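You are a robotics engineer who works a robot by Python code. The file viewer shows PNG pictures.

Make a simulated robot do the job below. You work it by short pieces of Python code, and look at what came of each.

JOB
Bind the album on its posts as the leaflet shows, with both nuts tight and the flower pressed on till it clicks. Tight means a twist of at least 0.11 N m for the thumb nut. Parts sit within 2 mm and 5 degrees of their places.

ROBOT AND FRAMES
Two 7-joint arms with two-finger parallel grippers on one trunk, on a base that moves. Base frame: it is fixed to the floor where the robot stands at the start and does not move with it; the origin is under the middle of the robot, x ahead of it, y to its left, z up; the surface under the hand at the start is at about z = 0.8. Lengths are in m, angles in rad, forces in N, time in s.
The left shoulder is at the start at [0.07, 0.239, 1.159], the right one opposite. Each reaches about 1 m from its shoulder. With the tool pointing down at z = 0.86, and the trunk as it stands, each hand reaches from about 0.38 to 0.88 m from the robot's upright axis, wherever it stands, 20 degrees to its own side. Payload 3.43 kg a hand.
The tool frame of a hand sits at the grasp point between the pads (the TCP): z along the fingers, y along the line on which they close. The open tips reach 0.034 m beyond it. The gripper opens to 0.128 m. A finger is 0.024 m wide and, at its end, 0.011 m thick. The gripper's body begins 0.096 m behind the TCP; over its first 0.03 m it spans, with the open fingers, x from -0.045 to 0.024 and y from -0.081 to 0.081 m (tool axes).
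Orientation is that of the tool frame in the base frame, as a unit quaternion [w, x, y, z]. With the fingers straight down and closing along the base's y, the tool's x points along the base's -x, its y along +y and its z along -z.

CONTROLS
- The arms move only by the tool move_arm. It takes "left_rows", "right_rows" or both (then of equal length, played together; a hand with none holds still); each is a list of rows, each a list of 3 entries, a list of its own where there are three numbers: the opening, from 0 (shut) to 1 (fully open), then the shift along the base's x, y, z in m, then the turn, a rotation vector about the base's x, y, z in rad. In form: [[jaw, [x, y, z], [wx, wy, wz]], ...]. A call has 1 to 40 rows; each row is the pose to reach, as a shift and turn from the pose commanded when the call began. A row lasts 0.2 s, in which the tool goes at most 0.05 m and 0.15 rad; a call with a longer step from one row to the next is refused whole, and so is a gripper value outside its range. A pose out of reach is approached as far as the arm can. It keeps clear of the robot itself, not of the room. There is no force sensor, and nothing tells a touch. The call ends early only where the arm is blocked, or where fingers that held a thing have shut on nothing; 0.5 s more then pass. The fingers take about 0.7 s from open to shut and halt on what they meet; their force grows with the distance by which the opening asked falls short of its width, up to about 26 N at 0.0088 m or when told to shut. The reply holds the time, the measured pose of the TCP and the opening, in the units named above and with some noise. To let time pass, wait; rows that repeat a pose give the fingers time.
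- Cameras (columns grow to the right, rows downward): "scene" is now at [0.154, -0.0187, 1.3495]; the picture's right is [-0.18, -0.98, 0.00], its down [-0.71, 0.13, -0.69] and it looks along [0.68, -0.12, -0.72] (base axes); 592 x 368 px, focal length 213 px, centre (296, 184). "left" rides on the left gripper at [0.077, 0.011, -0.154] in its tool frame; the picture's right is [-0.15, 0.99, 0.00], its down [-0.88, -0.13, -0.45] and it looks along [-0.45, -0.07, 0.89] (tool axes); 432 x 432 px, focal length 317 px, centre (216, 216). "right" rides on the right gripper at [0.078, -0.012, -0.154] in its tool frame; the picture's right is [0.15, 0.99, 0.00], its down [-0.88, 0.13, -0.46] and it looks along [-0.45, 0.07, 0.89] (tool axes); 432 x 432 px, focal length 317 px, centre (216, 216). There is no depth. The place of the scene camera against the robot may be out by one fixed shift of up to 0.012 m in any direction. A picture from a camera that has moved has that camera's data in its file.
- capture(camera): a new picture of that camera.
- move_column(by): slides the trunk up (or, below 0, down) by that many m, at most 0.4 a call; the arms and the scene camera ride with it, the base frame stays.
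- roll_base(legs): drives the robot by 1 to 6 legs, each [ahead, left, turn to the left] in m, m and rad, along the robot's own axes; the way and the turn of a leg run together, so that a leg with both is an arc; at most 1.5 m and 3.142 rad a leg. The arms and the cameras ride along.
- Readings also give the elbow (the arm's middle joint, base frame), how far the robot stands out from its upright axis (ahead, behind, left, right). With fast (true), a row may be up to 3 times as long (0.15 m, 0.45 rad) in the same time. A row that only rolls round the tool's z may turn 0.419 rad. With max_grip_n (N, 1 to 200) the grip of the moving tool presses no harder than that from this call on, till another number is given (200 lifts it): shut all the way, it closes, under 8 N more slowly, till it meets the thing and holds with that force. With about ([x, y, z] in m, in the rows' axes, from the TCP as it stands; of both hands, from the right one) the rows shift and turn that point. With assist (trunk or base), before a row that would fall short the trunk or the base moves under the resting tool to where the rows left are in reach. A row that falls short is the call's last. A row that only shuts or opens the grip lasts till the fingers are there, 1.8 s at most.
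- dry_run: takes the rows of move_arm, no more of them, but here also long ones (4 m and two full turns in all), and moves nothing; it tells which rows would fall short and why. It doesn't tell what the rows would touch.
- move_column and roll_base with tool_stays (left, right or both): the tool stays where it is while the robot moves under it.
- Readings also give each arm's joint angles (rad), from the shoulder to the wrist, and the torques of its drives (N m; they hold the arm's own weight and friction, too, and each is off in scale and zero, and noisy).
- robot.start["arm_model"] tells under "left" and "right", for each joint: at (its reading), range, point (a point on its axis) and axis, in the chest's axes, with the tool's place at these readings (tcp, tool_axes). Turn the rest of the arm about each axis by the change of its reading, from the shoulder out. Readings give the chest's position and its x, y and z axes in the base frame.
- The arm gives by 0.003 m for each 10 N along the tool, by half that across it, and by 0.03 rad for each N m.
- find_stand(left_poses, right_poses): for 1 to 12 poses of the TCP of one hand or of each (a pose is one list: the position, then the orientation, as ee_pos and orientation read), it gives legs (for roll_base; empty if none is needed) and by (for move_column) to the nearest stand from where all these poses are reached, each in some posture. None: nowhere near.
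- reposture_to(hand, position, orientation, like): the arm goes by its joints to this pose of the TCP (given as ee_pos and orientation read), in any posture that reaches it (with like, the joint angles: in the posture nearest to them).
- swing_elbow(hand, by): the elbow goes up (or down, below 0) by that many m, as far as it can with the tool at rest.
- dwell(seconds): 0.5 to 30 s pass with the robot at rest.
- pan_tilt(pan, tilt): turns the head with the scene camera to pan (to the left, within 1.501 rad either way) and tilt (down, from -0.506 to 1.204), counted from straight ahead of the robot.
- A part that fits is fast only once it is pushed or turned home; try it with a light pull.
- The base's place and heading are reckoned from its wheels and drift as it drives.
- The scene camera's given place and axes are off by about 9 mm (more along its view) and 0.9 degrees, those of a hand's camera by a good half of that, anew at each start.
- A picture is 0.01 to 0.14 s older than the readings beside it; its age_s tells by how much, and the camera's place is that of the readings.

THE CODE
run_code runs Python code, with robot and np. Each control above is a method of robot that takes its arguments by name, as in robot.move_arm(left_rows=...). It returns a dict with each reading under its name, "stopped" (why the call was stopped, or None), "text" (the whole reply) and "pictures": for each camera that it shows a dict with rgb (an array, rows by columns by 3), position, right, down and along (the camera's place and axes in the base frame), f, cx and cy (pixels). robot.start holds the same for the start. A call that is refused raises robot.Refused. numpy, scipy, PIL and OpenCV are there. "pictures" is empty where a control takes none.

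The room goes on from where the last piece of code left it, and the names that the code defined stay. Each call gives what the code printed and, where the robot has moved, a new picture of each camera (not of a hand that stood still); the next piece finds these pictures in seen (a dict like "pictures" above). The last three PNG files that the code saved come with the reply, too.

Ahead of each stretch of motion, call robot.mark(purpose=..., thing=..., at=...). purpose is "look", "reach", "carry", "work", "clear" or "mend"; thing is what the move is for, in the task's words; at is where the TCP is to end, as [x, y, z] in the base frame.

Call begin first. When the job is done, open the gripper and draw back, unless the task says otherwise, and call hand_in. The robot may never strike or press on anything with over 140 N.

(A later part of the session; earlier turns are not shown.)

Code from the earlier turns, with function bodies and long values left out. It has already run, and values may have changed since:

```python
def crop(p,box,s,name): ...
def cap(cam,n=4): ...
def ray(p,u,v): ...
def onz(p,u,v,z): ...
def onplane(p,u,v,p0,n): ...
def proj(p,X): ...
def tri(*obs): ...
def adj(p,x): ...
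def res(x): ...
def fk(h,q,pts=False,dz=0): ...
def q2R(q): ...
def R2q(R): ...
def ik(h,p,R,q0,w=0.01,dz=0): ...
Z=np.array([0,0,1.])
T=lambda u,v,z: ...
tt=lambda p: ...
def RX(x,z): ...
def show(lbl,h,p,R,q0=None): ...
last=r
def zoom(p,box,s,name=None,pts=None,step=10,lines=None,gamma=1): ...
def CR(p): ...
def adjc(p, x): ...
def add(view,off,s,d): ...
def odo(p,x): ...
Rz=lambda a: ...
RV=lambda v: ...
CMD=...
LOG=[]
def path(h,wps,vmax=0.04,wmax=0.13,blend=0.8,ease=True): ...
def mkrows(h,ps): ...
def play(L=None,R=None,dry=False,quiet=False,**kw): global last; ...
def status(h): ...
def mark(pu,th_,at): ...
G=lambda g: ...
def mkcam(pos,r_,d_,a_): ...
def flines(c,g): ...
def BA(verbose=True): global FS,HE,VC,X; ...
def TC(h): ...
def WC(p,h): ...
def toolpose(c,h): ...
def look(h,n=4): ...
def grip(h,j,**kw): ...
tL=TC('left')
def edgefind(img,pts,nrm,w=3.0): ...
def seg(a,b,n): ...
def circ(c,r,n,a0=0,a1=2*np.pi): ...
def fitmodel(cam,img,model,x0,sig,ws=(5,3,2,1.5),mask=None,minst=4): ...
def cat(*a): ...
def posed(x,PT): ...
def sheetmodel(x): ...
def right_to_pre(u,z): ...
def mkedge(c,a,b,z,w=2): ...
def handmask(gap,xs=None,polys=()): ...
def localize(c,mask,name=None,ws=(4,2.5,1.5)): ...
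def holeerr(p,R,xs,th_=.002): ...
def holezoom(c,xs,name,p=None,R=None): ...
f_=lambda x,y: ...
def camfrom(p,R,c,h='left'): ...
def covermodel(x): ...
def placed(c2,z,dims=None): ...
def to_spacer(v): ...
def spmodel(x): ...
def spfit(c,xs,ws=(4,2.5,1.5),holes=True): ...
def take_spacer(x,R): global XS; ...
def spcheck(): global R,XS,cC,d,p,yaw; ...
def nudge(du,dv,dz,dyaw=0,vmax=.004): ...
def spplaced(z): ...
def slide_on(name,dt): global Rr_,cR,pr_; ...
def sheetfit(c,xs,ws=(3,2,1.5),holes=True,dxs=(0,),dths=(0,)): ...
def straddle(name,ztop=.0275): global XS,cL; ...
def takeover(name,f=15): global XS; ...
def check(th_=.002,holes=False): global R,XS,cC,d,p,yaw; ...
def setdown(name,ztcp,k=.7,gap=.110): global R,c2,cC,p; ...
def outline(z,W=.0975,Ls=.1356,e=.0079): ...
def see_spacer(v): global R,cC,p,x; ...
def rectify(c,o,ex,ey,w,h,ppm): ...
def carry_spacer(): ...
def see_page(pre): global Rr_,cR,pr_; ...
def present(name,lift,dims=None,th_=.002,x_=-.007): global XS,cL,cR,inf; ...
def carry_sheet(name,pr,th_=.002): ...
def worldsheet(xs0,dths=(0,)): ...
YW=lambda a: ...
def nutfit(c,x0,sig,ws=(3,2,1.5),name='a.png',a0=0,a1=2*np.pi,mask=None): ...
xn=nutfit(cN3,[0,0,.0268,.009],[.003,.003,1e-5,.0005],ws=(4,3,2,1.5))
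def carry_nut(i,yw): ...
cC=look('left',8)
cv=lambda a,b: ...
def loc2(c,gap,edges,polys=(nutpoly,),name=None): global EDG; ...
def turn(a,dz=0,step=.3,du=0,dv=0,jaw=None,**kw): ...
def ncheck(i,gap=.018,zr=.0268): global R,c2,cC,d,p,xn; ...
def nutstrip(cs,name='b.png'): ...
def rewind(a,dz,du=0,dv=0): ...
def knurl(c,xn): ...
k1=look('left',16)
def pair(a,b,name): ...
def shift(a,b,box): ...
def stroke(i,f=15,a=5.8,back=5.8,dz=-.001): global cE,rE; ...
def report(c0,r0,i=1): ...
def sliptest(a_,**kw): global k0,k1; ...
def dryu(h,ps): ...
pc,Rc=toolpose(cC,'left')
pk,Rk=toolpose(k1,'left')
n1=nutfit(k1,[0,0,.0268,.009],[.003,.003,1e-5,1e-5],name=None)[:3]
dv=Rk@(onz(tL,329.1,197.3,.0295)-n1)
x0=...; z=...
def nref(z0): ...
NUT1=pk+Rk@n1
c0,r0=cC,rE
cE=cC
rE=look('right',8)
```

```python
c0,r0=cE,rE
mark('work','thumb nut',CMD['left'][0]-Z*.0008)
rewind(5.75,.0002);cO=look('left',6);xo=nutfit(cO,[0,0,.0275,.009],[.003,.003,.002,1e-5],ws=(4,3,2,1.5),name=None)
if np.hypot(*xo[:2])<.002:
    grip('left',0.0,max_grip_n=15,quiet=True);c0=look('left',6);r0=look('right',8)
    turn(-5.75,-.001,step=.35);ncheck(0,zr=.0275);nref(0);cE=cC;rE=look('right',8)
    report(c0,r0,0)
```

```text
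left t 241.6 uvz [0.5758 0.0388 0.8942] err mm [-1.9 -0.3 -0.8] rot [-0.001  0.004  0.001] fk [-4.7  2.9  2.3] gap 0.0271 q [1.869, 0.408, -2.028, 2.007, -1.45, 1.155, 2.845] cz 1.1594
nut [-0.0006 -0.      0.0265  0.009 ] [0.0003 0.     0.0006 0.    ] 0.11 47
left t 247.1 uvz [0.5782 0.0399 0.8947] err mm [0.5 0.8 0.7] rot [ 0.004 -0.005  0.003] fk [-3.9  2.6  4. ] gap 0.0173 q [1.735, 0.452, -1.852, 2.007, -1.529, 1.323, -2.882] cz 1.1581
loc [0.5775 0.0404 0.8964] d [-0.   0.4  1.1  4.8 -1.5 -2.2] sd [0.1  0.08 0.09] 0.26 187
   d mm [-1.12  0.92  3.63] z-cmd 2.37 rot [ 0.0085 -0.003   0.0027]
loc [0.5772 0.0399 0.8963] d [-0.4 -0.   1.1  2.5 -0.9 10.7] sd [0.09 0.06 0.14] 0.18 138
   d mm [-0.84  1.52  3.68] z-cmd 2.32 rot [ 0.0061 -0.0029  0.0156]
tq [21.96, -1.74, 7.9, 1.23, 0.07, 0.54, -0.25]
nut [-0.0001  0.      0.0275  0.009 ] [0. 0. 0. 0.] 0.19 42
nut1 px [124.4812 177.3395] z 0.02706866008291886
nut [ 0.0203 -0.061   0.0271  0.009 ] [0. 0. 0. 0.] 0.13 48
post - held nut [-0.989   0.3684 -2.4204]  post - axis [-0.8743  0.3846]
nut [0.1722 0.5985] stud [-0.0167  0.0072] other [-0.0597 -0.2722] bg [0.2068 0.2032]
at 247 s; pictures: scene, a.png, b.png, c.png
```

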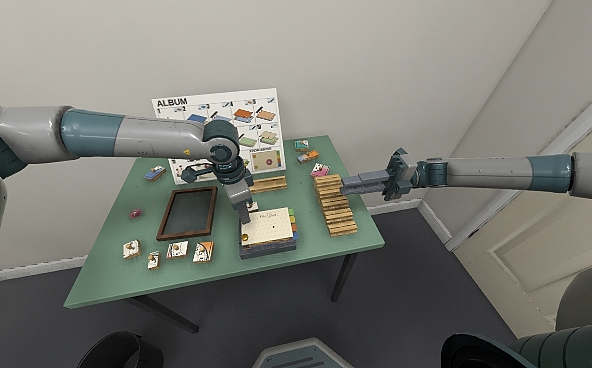

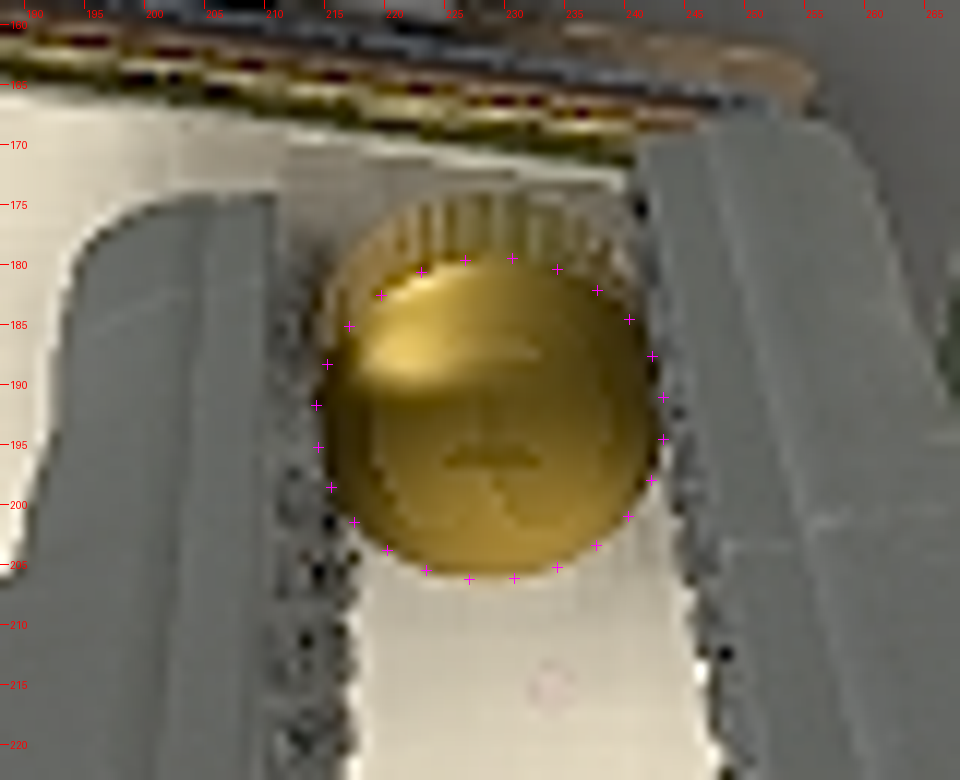

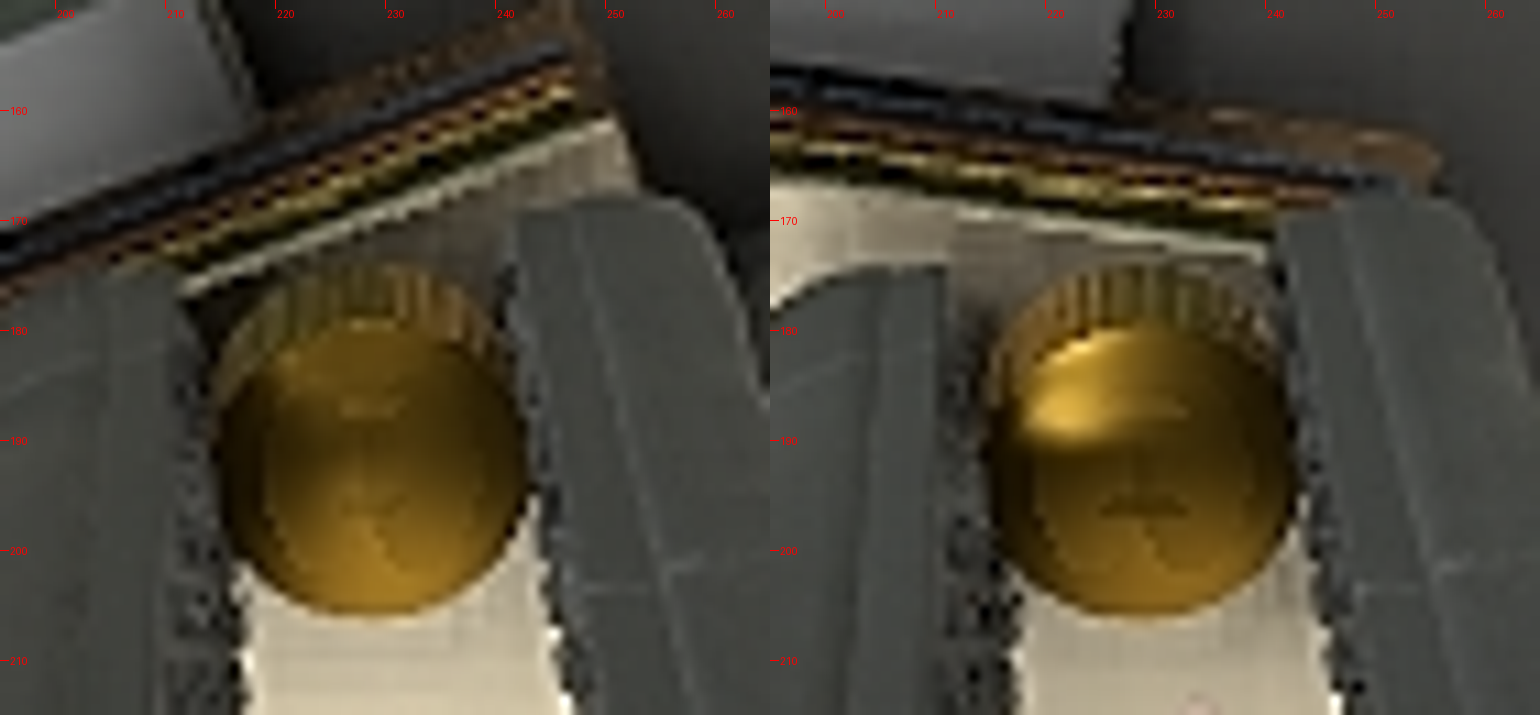

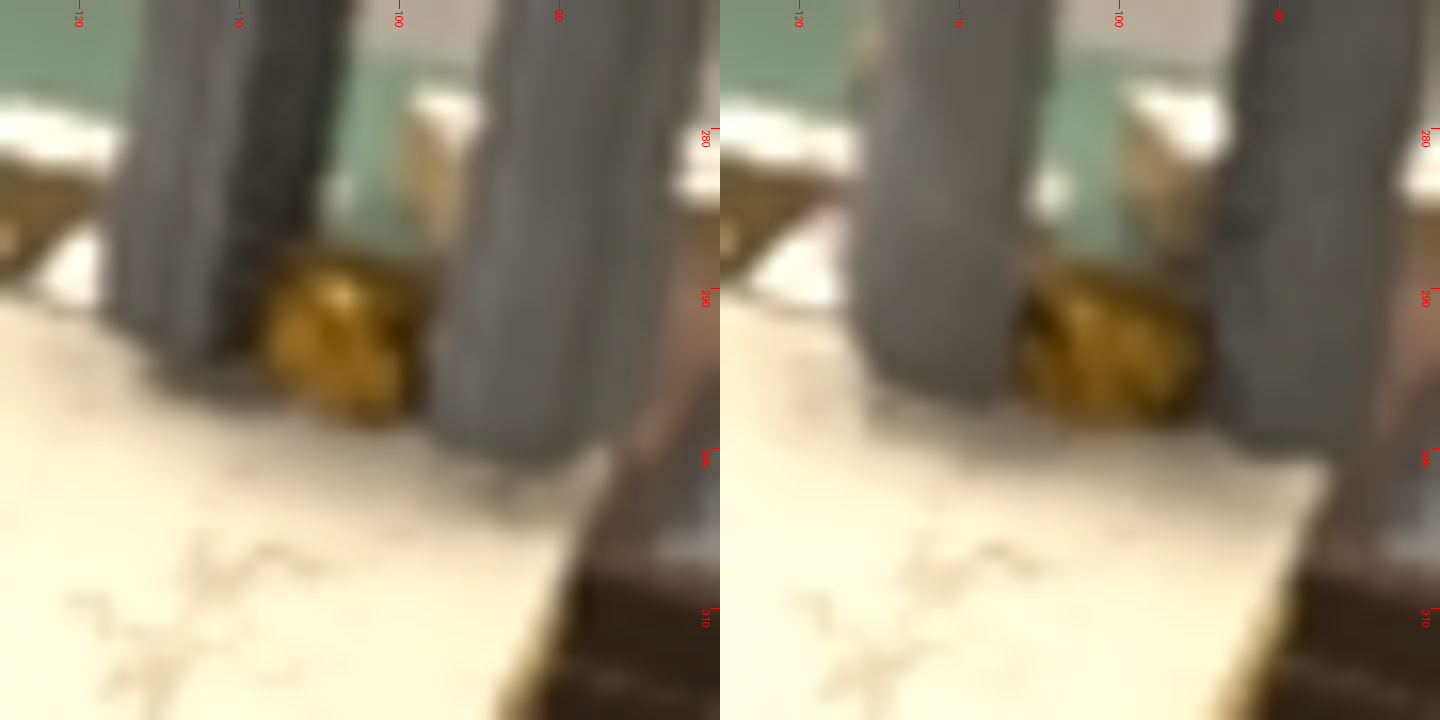

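```python
mark('work','thumb nut',CMD['left'][0]-Z*.0002)
rewind(5.75,.0006,du=-.0003);cO=look('left',6);xo=nutfit(cO,[0,0,.027,.009],[.003,.003,.002,1e-5],ws=(4,3,2,1.5),name=None);rO3=look('right',12)
if np.hypot(*xo[:2])<.002:
    grip('left',0.0,max_grip_n=200,quiet=True);c0=look('left',6);r0=look('right',8)
    turn(-5.75,-.0008,step=.35);ncheck(0,zr=.0268);nref(0);cE=cC;rE=look('right',8)
    report(c0,r0,0)
```

```text
left t 251.8 uvz [0.5775 0.04   0.8953] err mm [0.1 0.9 0.7] rot [-0.003  0.003 -0.   ] fk [-4.7  2.7  3.5] gap 0.0274 q [1.871, 0.408, -2.028, 2.009, -1.45, 1.154, 2.847] cz 1.1579
nut [0.0001 0.0007 0.0273 0.009 ] [0.0003 0.     0.0006 0.    ] 0.14 47
left t 257.0 uvz [0.5763 0.0392 0.8933] err mm [-1.1  0.1 -0.5] rot [ 0.007 -0.004 -0.004] fk [-4.3  2.   3.4] gap 0.017 q [1.735, 0.449, -1.854, 2.009, -1.532, 1.323, -2.882] cz 1.1587
loc [0.5768 0.0397 0.8958] d [-0.2 -0.2 -0.3  1.  -0.6 -4.5] sd [0.09 0.08 0.08] 0.18 168
   d mm [-0.38  1.67  4.16] z-cmd 2.04 rot [ 0.0067 -0.0034 -0.0063]
loc [0.5772 0.0398 0.8957] d [ 0.2 -0.1 -0.3  0.2 -1.   1.7] sd [0.09 0.06 0.14] 0.19 136
   d mm [-0.82  1.61  4.25] z-cmd 1.95 rot [ 0.0061 -0.0039 -0.    ]
tq [21.47, -4.2, 8.81, 2.0, 0.44, -0.47, -0.22]
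nut [ 0.0004 -0.      0.0268  0.009 ] [0. 0. 0. 0.] 0.19 45
nut1 px [125.9051 177.6111] z 0.027906440029672352
nut [ 0.0189 -0.0618  0.0279  0.009 ] [0. 0. 0. 0.] 0.13 46
post - held nut [-1.2176 -1.178  -4.    ]  post - axis [-1.2429 -0.6832]
nut [ 0.6634 -0.7355] stud [-0.0488  0.1826] other [-0.2031  0.3113] bg [0.0008 1.155 ]
at 257 s; pictures: scene, a.png, b.png, c.png
```

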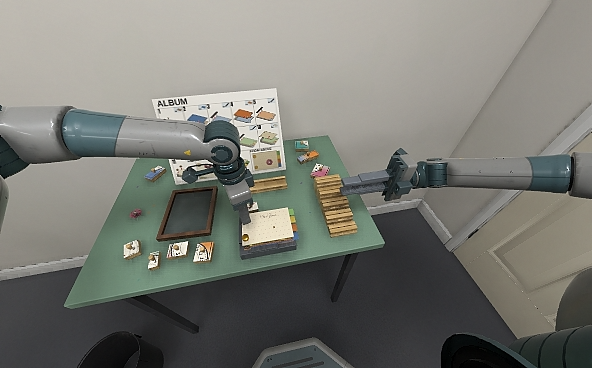

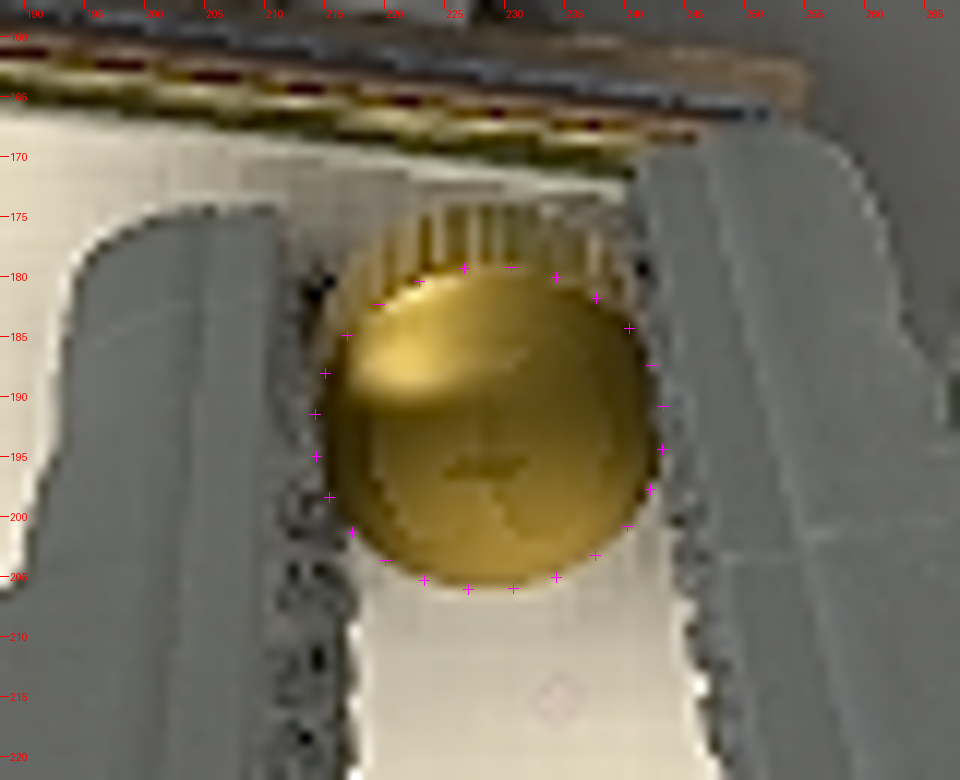

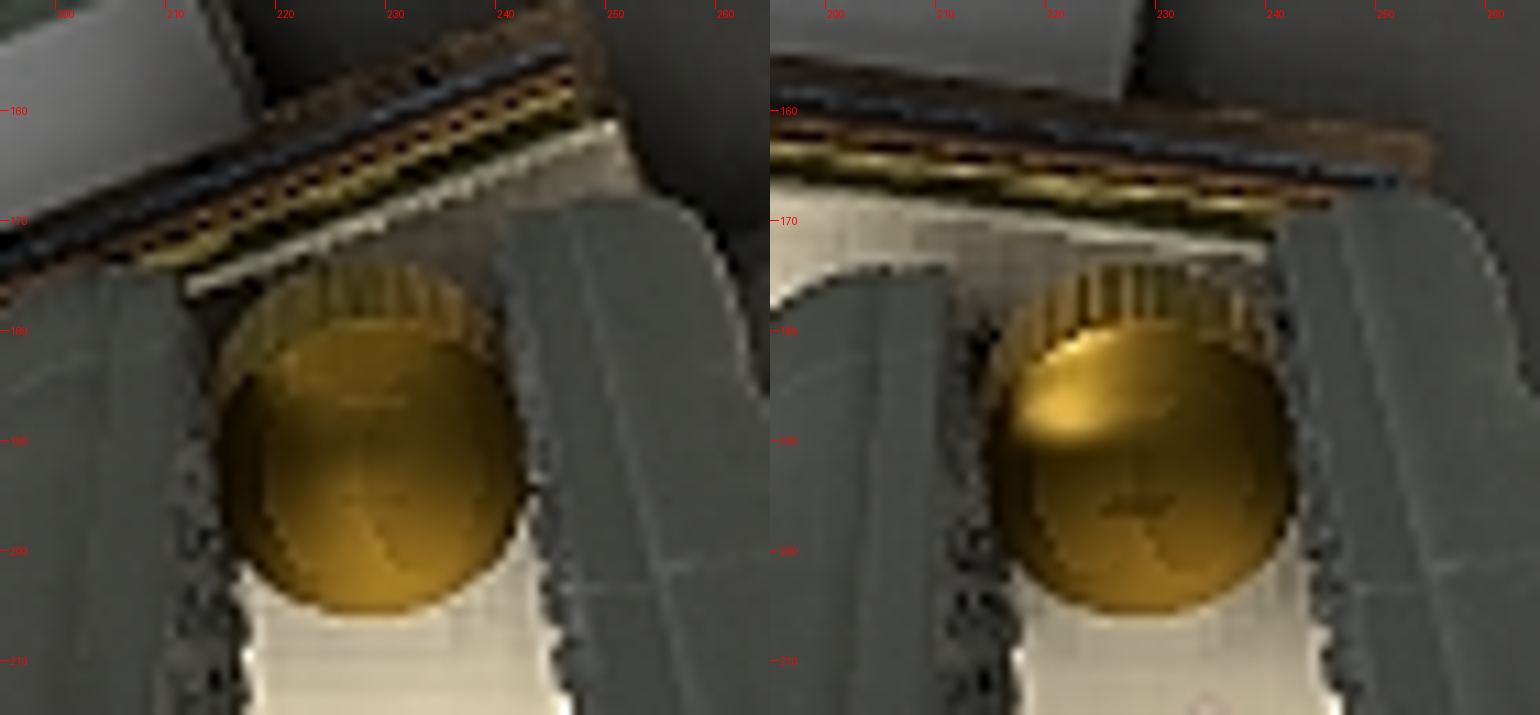

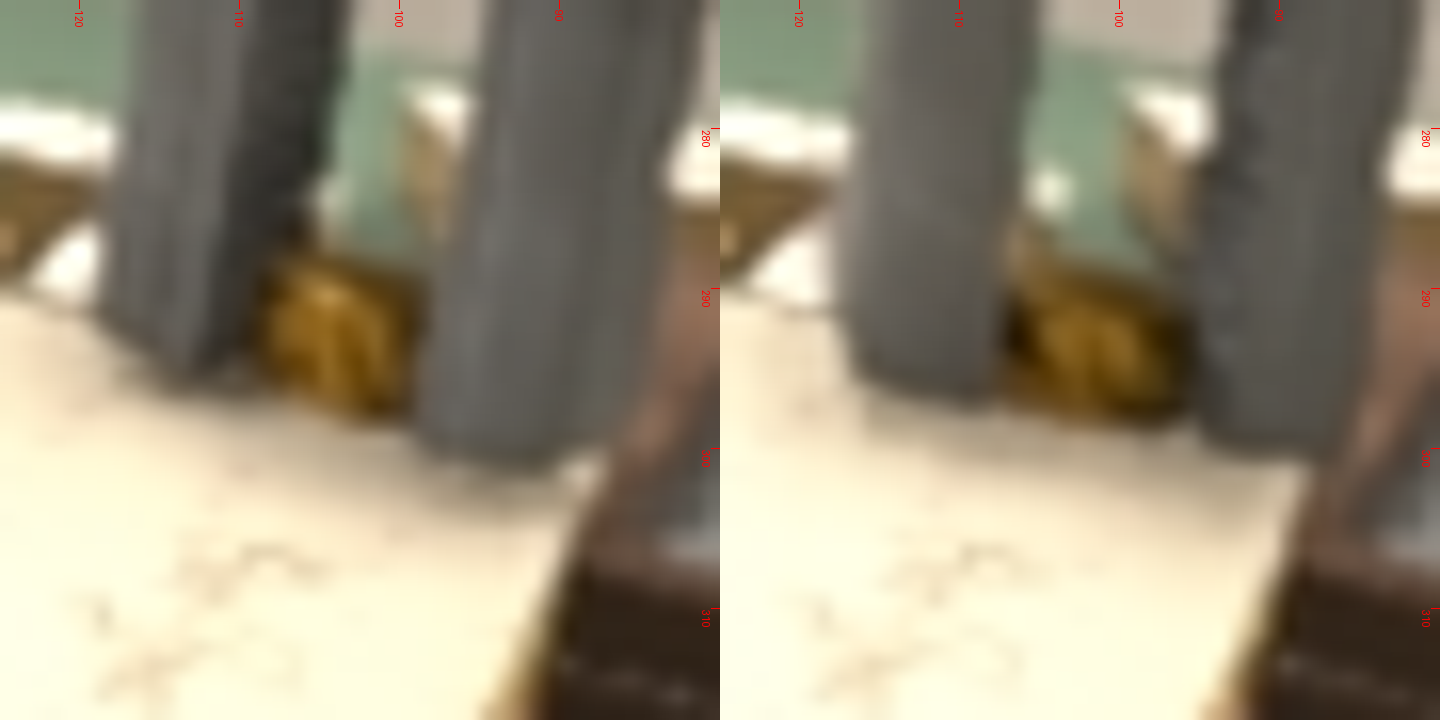

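```python
mark('work','thumb nut',CMD['left'][0]-Z*.0001)
rewind(5.75,.0005);cO=look('left',6);xo=nutfit(cO,[0,0,.027,.009],[.003,.003,.002,1e-5],ws=(4,3,2,1.5),name=None);rO4=look('right',12)
print('nut top shift px',shift(rO3,rO4,(285,98,291,106)))
if np.hypot(*xo[:2])<.002:
    grip('left',0.0,max_grip_n=200,quiet=True);c0=look('left',6);r0=look('right',8)
    for k in range(2):
        turn(-2.85,-.0004,step=.35);tq=[last['left_joint torques'][6]]+[robot.capture(camera='left').get('left_joint torques',[np.nan]*7)[6] for _ in range(4)];print(tq)
        if np.nanmean(tq)<-.33:break
    ncheck(0,zr=.0272);cE=cC;rE=look('right',8)
    report(c0,r0,0)
```

```text
left t 261.7 uvz [0.5743 0.0388 0.8943] err mm [-3.1 -0.3  0. ] rot [-0.    -0.003 -0.   ] fk [-5.2  1.7  3.3] gap 0.0269 q [1.869, 0.405, -2.026, 2.011, -1.456, 1.157, 2.854] cz 1.157
nut [0.0011 0.0005 0.0272 0.009 ] [0.0003 0.     0.0006 0.    ] 0.11 47
nut top shift px [0.2358 0.1394]
left t 264.9 uvz [0.575  0.0426 0.8938] err mm [-2.4  3.5 -0.1] rot [ 0.009 -0.005 -0.003] fk [-5.1  3.9  3.6] gap 0.0174 q [1.784, 0.438, -1.916, 2.012, -1.506, 1.269, 0.014] cz 1.1591
[-0.21, nan, nan, nan, nan]
left t 267.4 uvz [0.576  0.0383 0.8933] err mm [-1.4 -0.8 -0.2] rot [ 0.001  0.002 -0.002] fk [-3.9  1.8  3.6] gap 0.0174 q [1.744, 0.449, -1.866, 2.007, -1.524, 1.307, -2.833] cz 1.1583
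[-0.18, nan, nan, nan, nan]
loc [0.5764 0.0394 0.8956] d [-1.2 -0.1  0.5  4.4 -3.8 -0.9] sd [0.09 0.08 0.09] 0.22 201
   d mm [-0.    1.97  4.39] z-cmd 2.11 rot [ 0.0075 -0.0024  0.0007]
loc [0.5775 0.0392 0.8952] d [-0.1 -0.5  0.1  0.2 -1.1  0.9] sd [0.09 0.06 0.13] 0.17 141
   d mm [-1.05  2.28  4.79] z-cmd 1.71 rot [ 0.0029 -0.0005  0.0025]
tq [21.82, -3.67, 7.8, 2.81, 0.61, 0.23, -0.18]
nut [ 0.001  -0.      0.0272  0.009 ] [0. 0. 0. 0.] 0.2 43
nut [ 0.6906 -1.0126] stud [-0.0822  0.1387] other [-0.0912  0.0994] bg [-1.1844  1.9975]
at 267 s; pictures: scene, left, a.png, b.png, c.png
```

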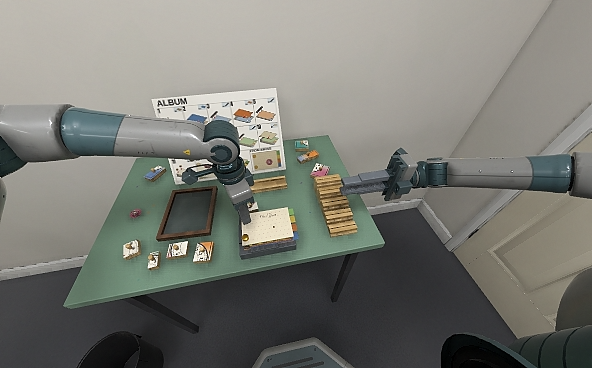

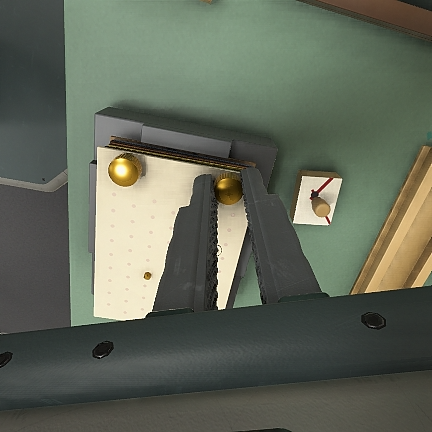

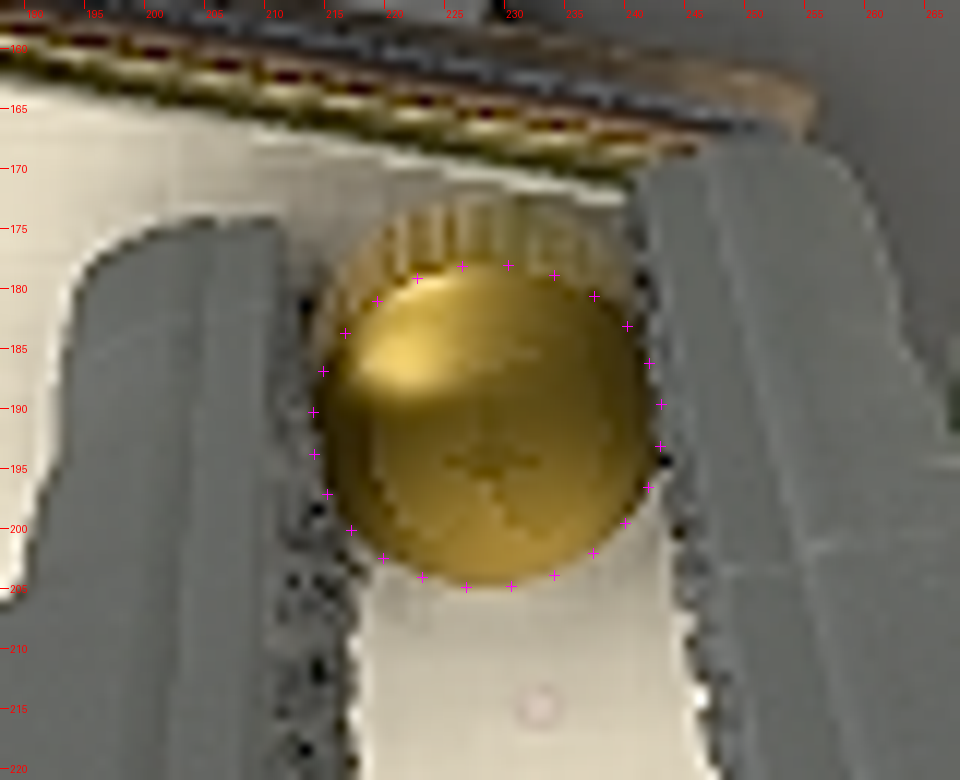

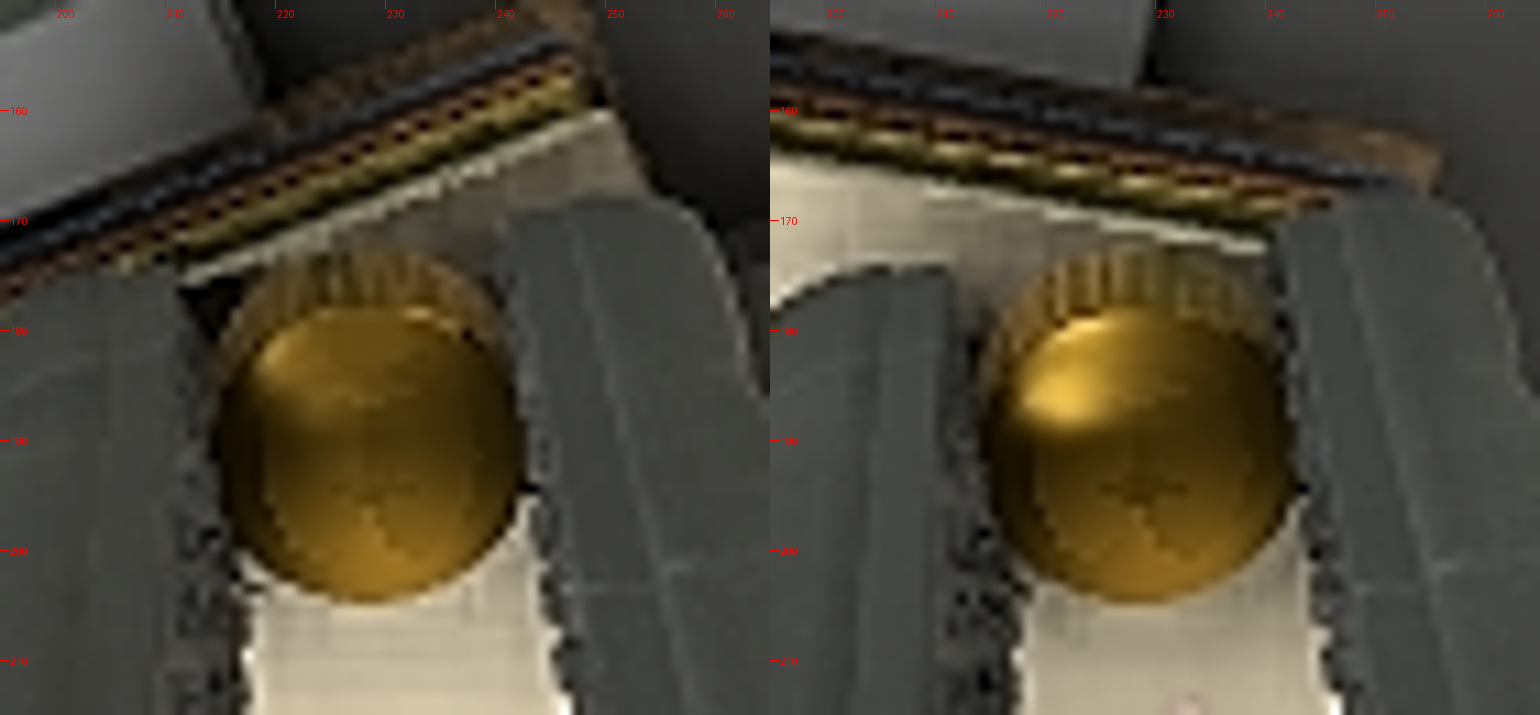

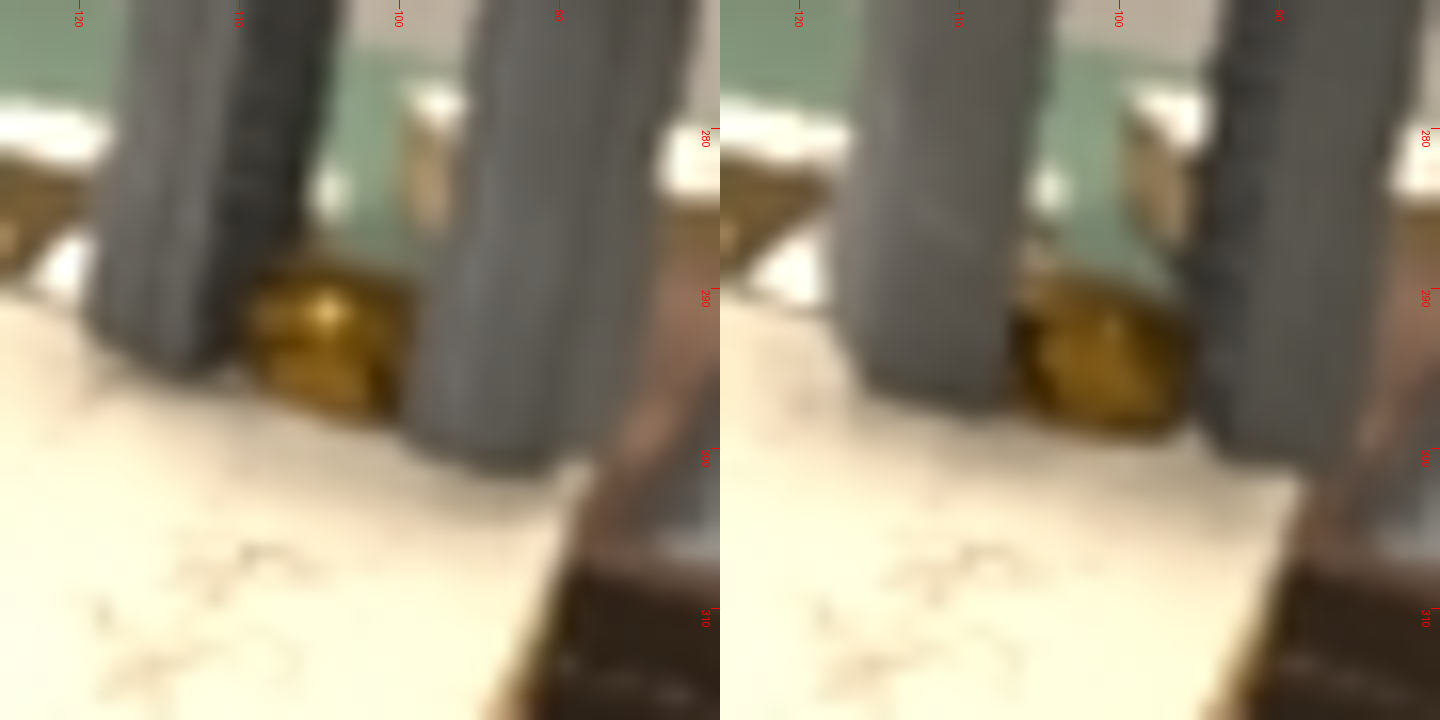

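```python
mark('work','thumb nut',CMD['left'][0])
rewind(5.7,.0005,du=.0003,dv=.0002);cO=look('left',6);xo=nutfit(cO,[0,0,.027,.009],[.003,.003,.002,1e-5],ws=(4,3,2,1.5),name=None);rO5=look('right',12)
print('nut top shift px',shift(rO4,rO5,(286,98,292,106)))
if np.hypot(*xo[:2])<.002:
    grip('left',0.0,max_grip_n=200,quiet=True);c0=look('left',6);r0=look('right',8)
    turn(-2.6,-.0004,step=.3)
    ncheck(0,zr=.0275);cE=cC;rE=look('right',8)
    report(c0,r0,0)
```

```text
left t 271.7 uvz [0.5767 0.039  0.8931] err mm [-1.  -0.3 -0.9] rot [-0.001  0.004  0.001] fk [-4.7  2.2  3. ] gap 0.0269 q [1.861, 0.41, -2.018, 2.007, -1.456, 1.164, 2.85] cz 1.1579
nut [ 0.0012 -0.0001  0.0264  0.009 ] [0.0003 0.     0.0006 0.    ] 0.12 45
nut top shift px [0.3785 0.8013]
left t 274.9 uvz [0.576  0.0401 0.8944] err mm [-1.7  0.8  0.8] rot [ 0.001  0.002 -0.002] fk [-5.4  2.2  3.1] gap 0.017 q [1.792, 0.435, -1.929, 2.009, -1.497, 1.25, 0.26] cz 1.1579
loc [0.5756 0.0408 0.8956] d [  0.1  -0.5  -0.2  -3.4 -10.    0.4] sd [0.07 0.1  0.08] 0.22 167
   d mm [0.58 0.81 4.37] z-cmd 2.03 rot [-0.0007 -0.0087 -0.0011]
loc [0.5771 0.041  0.8946] d [ 1.6 -0.6 -1.3  1.6 -0.7  5.2] sd [0.07 0.14 0.17] 0.1 111
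   d mm [-0.55  0.55  5.44] z-cmd 0.96 rot [0.0024 0.0014 0.0037]
tq [22.22, -3.25, 9.04, 1.67, 0.47, -0.22, -0.3]
nut [0.0016 0.0003 0.0275 0.009 ] [0.     0.0001 0.     0.    ] 0.32 36
nut [-0.206  -0.7294] stud [-0.2928  0.5215] other [-0.6114  0.887 ] bg [-1.3662  1.8068]
at 275 s; pictures: scene, left, a.png, b.png, c.png
```

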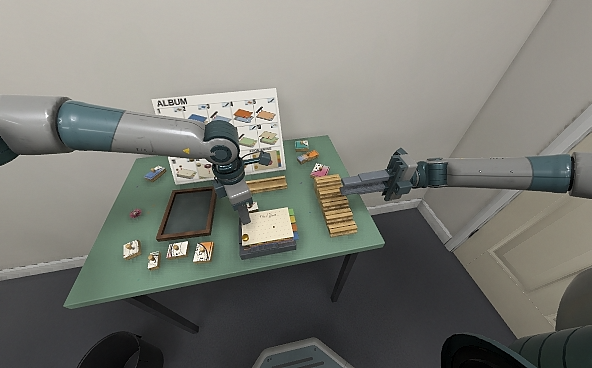

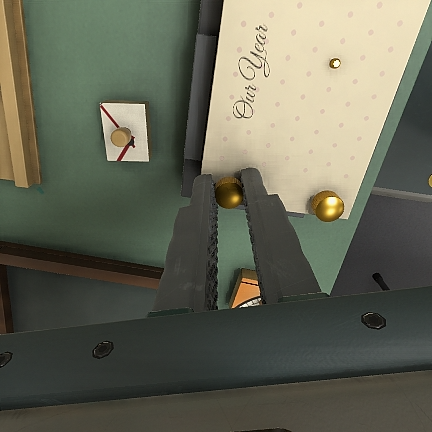

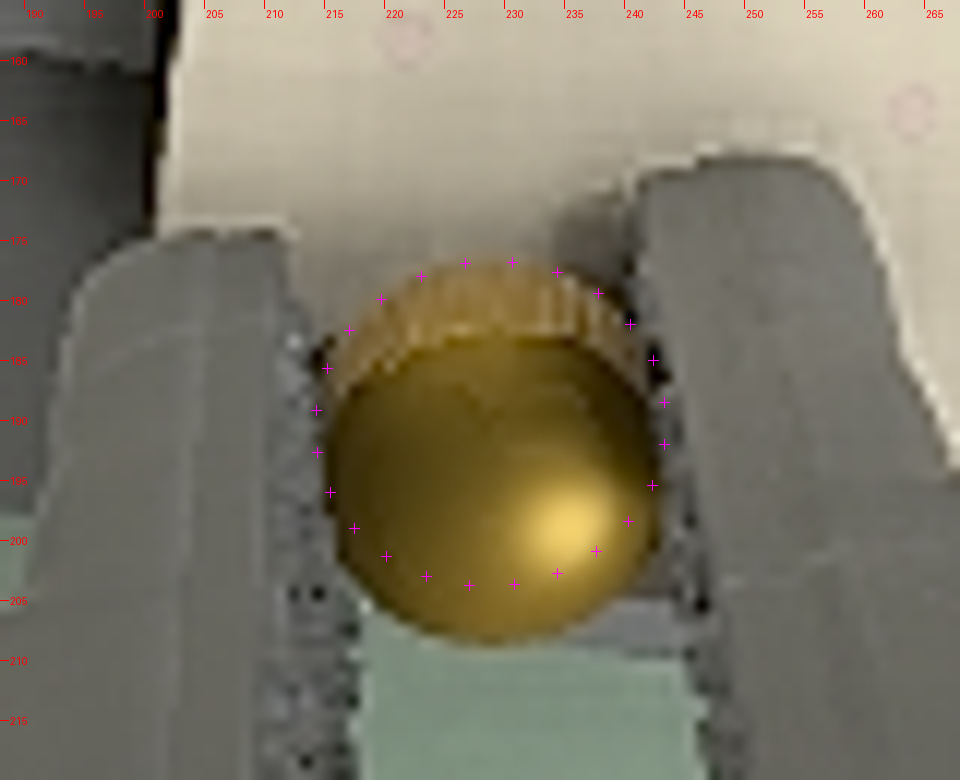

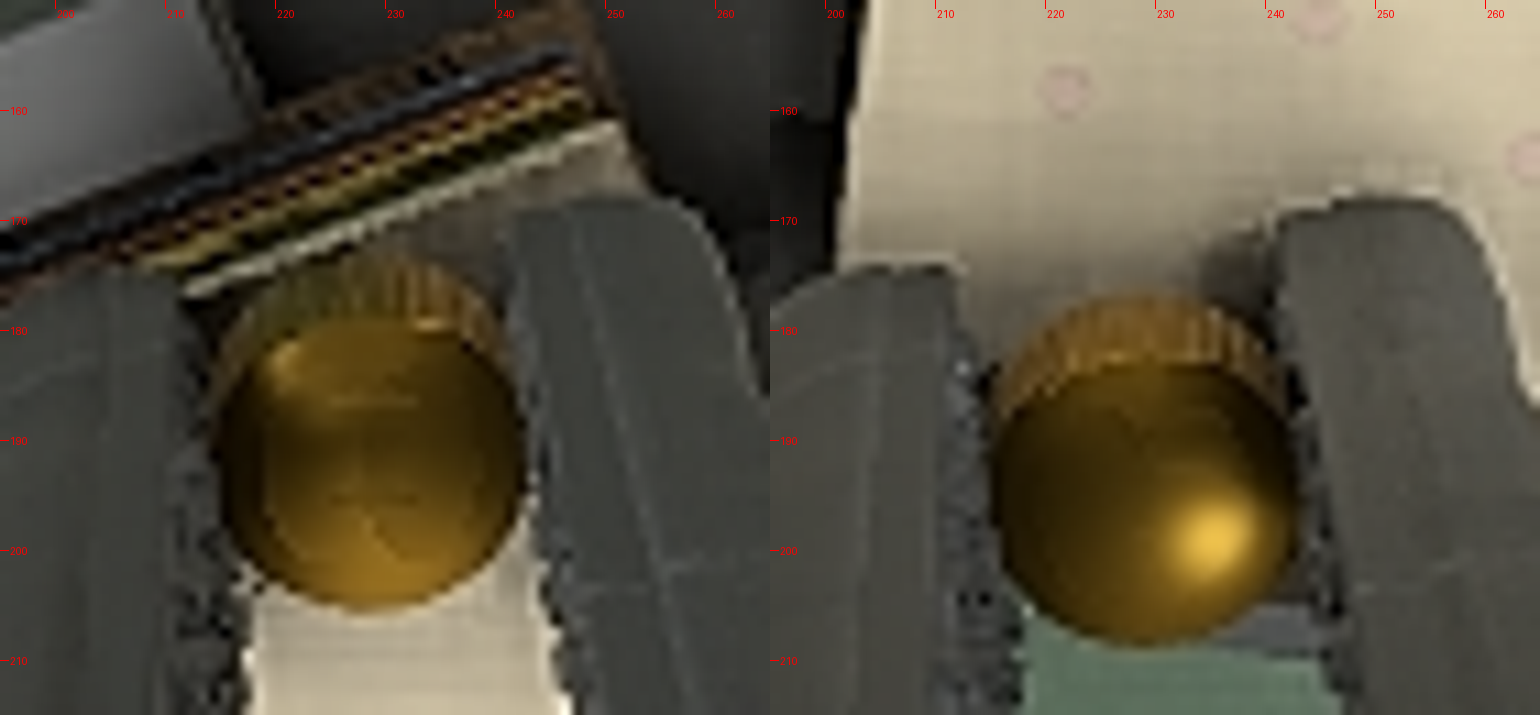

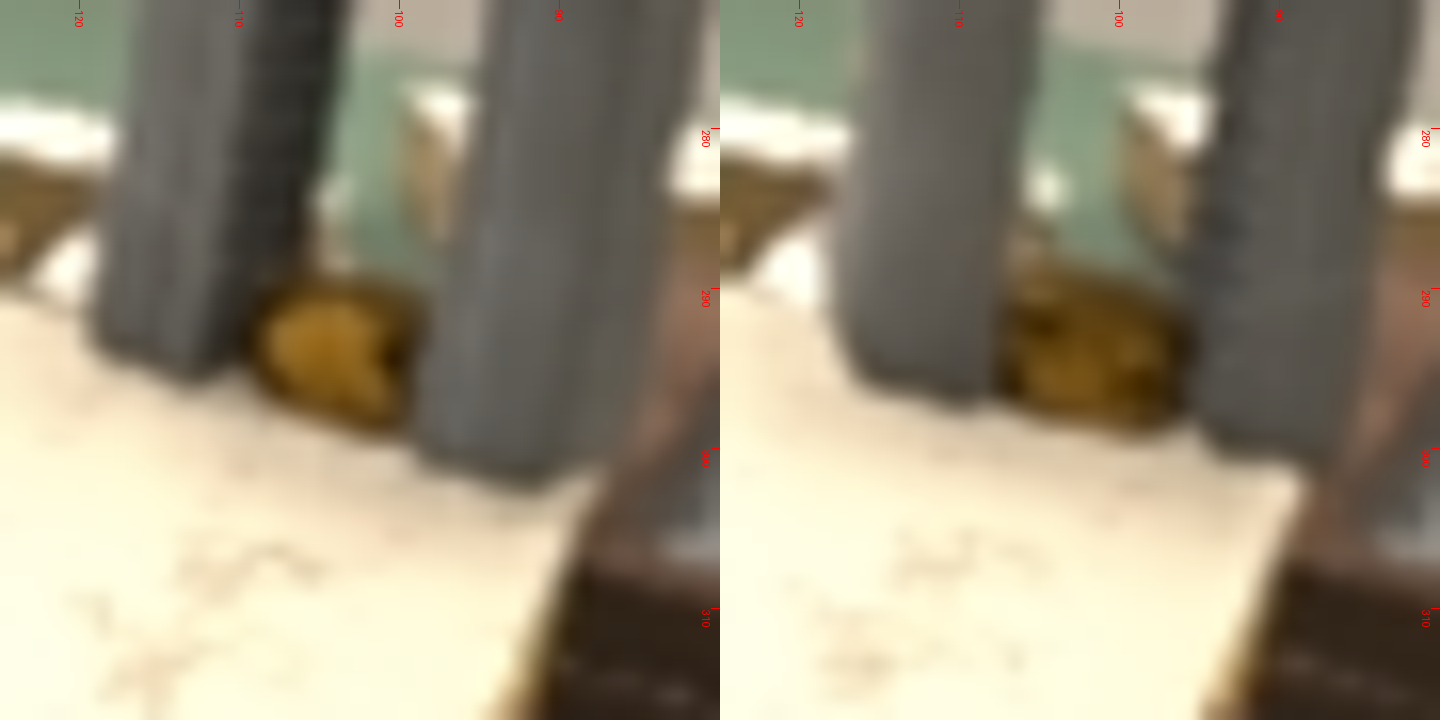

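```python
x0=onz(tL,228.8,195.7,.027);xn=nutfit(cC,[x0[0],x0[1],.027,.009],[.003,.003,1e-5,1e-5],ws=(2,1.5))
mark('work','thumb nut',CMD['left'][0])
sliptest(-.06)
```

```text
nut [-0.0017  0.0001  0.027   0.009 ] [0. 0. 0. 0.] 0.2 43
nut [-0.0017  0.0001  0.027   0.009 ] [0. 0. 0. 0.] 0.22 43
left t 275.7 uvz [0.576  0.0397 0.8944] err mm [-1.7  0.4  0.8] rot [0.004 0.002 0.005] fk [-5.1  2.3  3.3] gap 0.0169 q [1.791, 0.435, -1.927, 2.009, -1.499, 1.253, 0.208] cz 1.1579
[21.93, -2.65, 8.27, 2.4, 0.4, 0.26, -0.35] dq7 -0.05200000000000002
nut [-0.002  0.     0.027  0.009] [0. 0. 0. 0.] 0.2 43
corr 0.14777478054281076
34 0.032 phase30 2.23
31 0.03 phase30 1.65
at 276 s; pictures: scene, left, a.png, b.png
```

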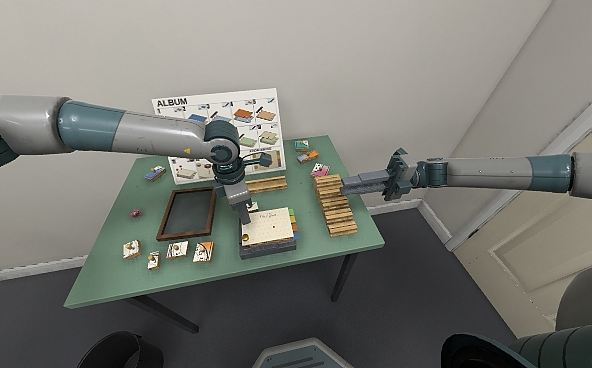

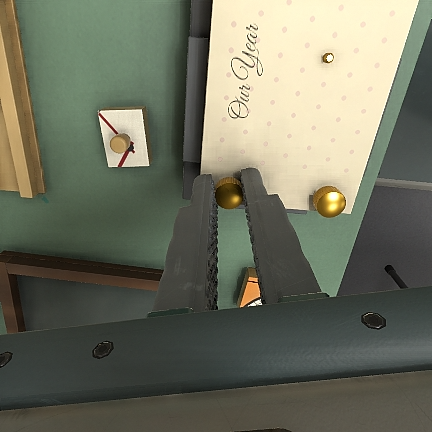

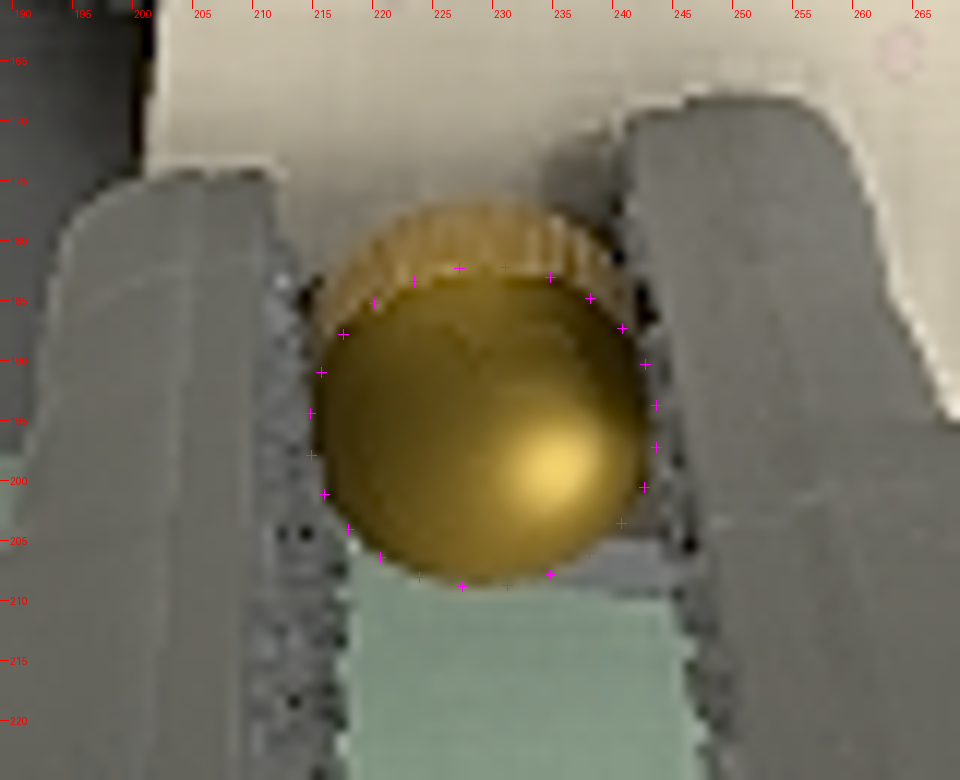

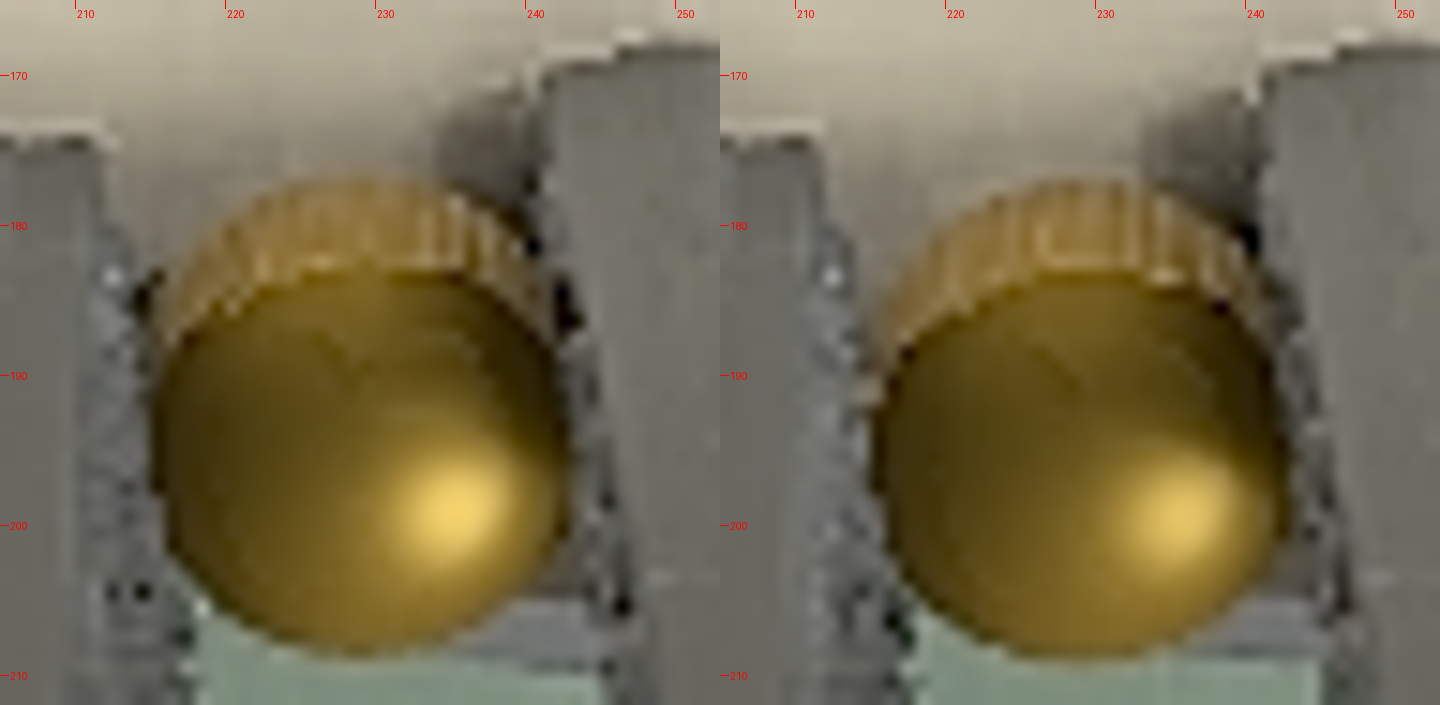

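```python
dd=tt(CMD['left'][1]@np.array([-.0016,0,0]));print(dd)
mark('work','thumb nut',CMD['left'][0]+T(dd[0],dd[1],0))
turn(-1.0,0,step=.3,du=dd[0],dv=dd[1]);print(last['left_joint torques'])
cC=look('left',16);xn=nutfit(cC,[-.0005,0,.027,.009],[.003,.003,1e-5,1e-5],ws=(3,2,1.5))
for r,_ in LOG[-45:]:
    print(r['time'],r['left_joint angles'][6],r['left_finger_gap'],r['left_joint torques'][6])
```

```text
[-0.0004  0.0016  0.    ]
left t 277.2 uvz [0.5767 0.0411 0.8932] err mm [-0.6  0.2 -0.4] rot [0.002 0.001 0.008] fk [-4.1  2.1  2.7] gap 0.017 q [1.77, 0.445, -1.902, 2.009, -1.511, 1.276, -0.792] cz 1.1578
[21.26, -2.38, 8.16, 2.42, 0.44, 0.69, -0.42]
nut [-0.0007  0.      0.027   0.009 ] [0. 0. 0. 0.] 0.22 46
183.8 2.922 0.0172 -0.29
188.0 -2.876 0.0172 -0.3
188.5 -2.878 0.0271 -0.31
192.3 2.922 0.0271 -0.19
193.3 2.92 0.017 -0.27
197.5 -2.873 0.017 -0.27
198.0 -2.873 0.0269 -0.15
201.8 2.92 0.0269 -0.14
203.0 2.916 0.0174 -0.25
204.7 1.473 0.0174 -0.27
206.5 0.026 0.0171 -0.23
208.3 -1.426 0.0174 -0.31
210.0 -2.873 0.0173 -0.27
210.7 -2.925 0.0174 -0.31
211.4 -2.936 0.0271 -0.32
212.9 -1.442 0.0271 -0.17
213.5 -1.435 0.0172 -0.21
215.7 -2.733 0.0172 -0.41
216.4 -2.793 0.0172 -0.36
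217.2 -2.803 0.0283 -0.22
223.4 -0.97 0.034 -0.18
224.6 -0.974 0.0291 -0.18
225.4 -0.972 0.0174 -0.22
231.3 2.841 0.0171 -0.17
232.4 2.85 0.0171 -0.25
237.2 -2.883 0.0171 -0.24
237.9 -2.885 0.0271 -0.22
241.6 2.845 0.0271 -0.16
242.9 2.848 0.0173 -0.33
247.1 -2.882 0.0173 -0.25
248.0 -2.882 0.0274 -0.27
251.8 2.847 0.0274 -0.16
252.8 2.847 0.017 -0.19
257.0 -2.882 0.017 -0.22
257.9 -2.882 0.0269 -0.31
261.7 2.854 0.0269 -0.21
262.3 2.852 0.0174 -0.2
264.9 0.014 0.0174 -0.21
267.4 -2.833 0.0174 -0.18
268.2 -2.831 0.0269 -0.25
271.7 2.85 0.0269 -0.21
272.3 2.848 0.0172 -0.15
274.9 0.26 0.017 -0.3
275.7 0.208 0.0169 -0.35
277.2 -0.792 0.017 -0.42
at 277 s; pictures: scene, left, a.png
```

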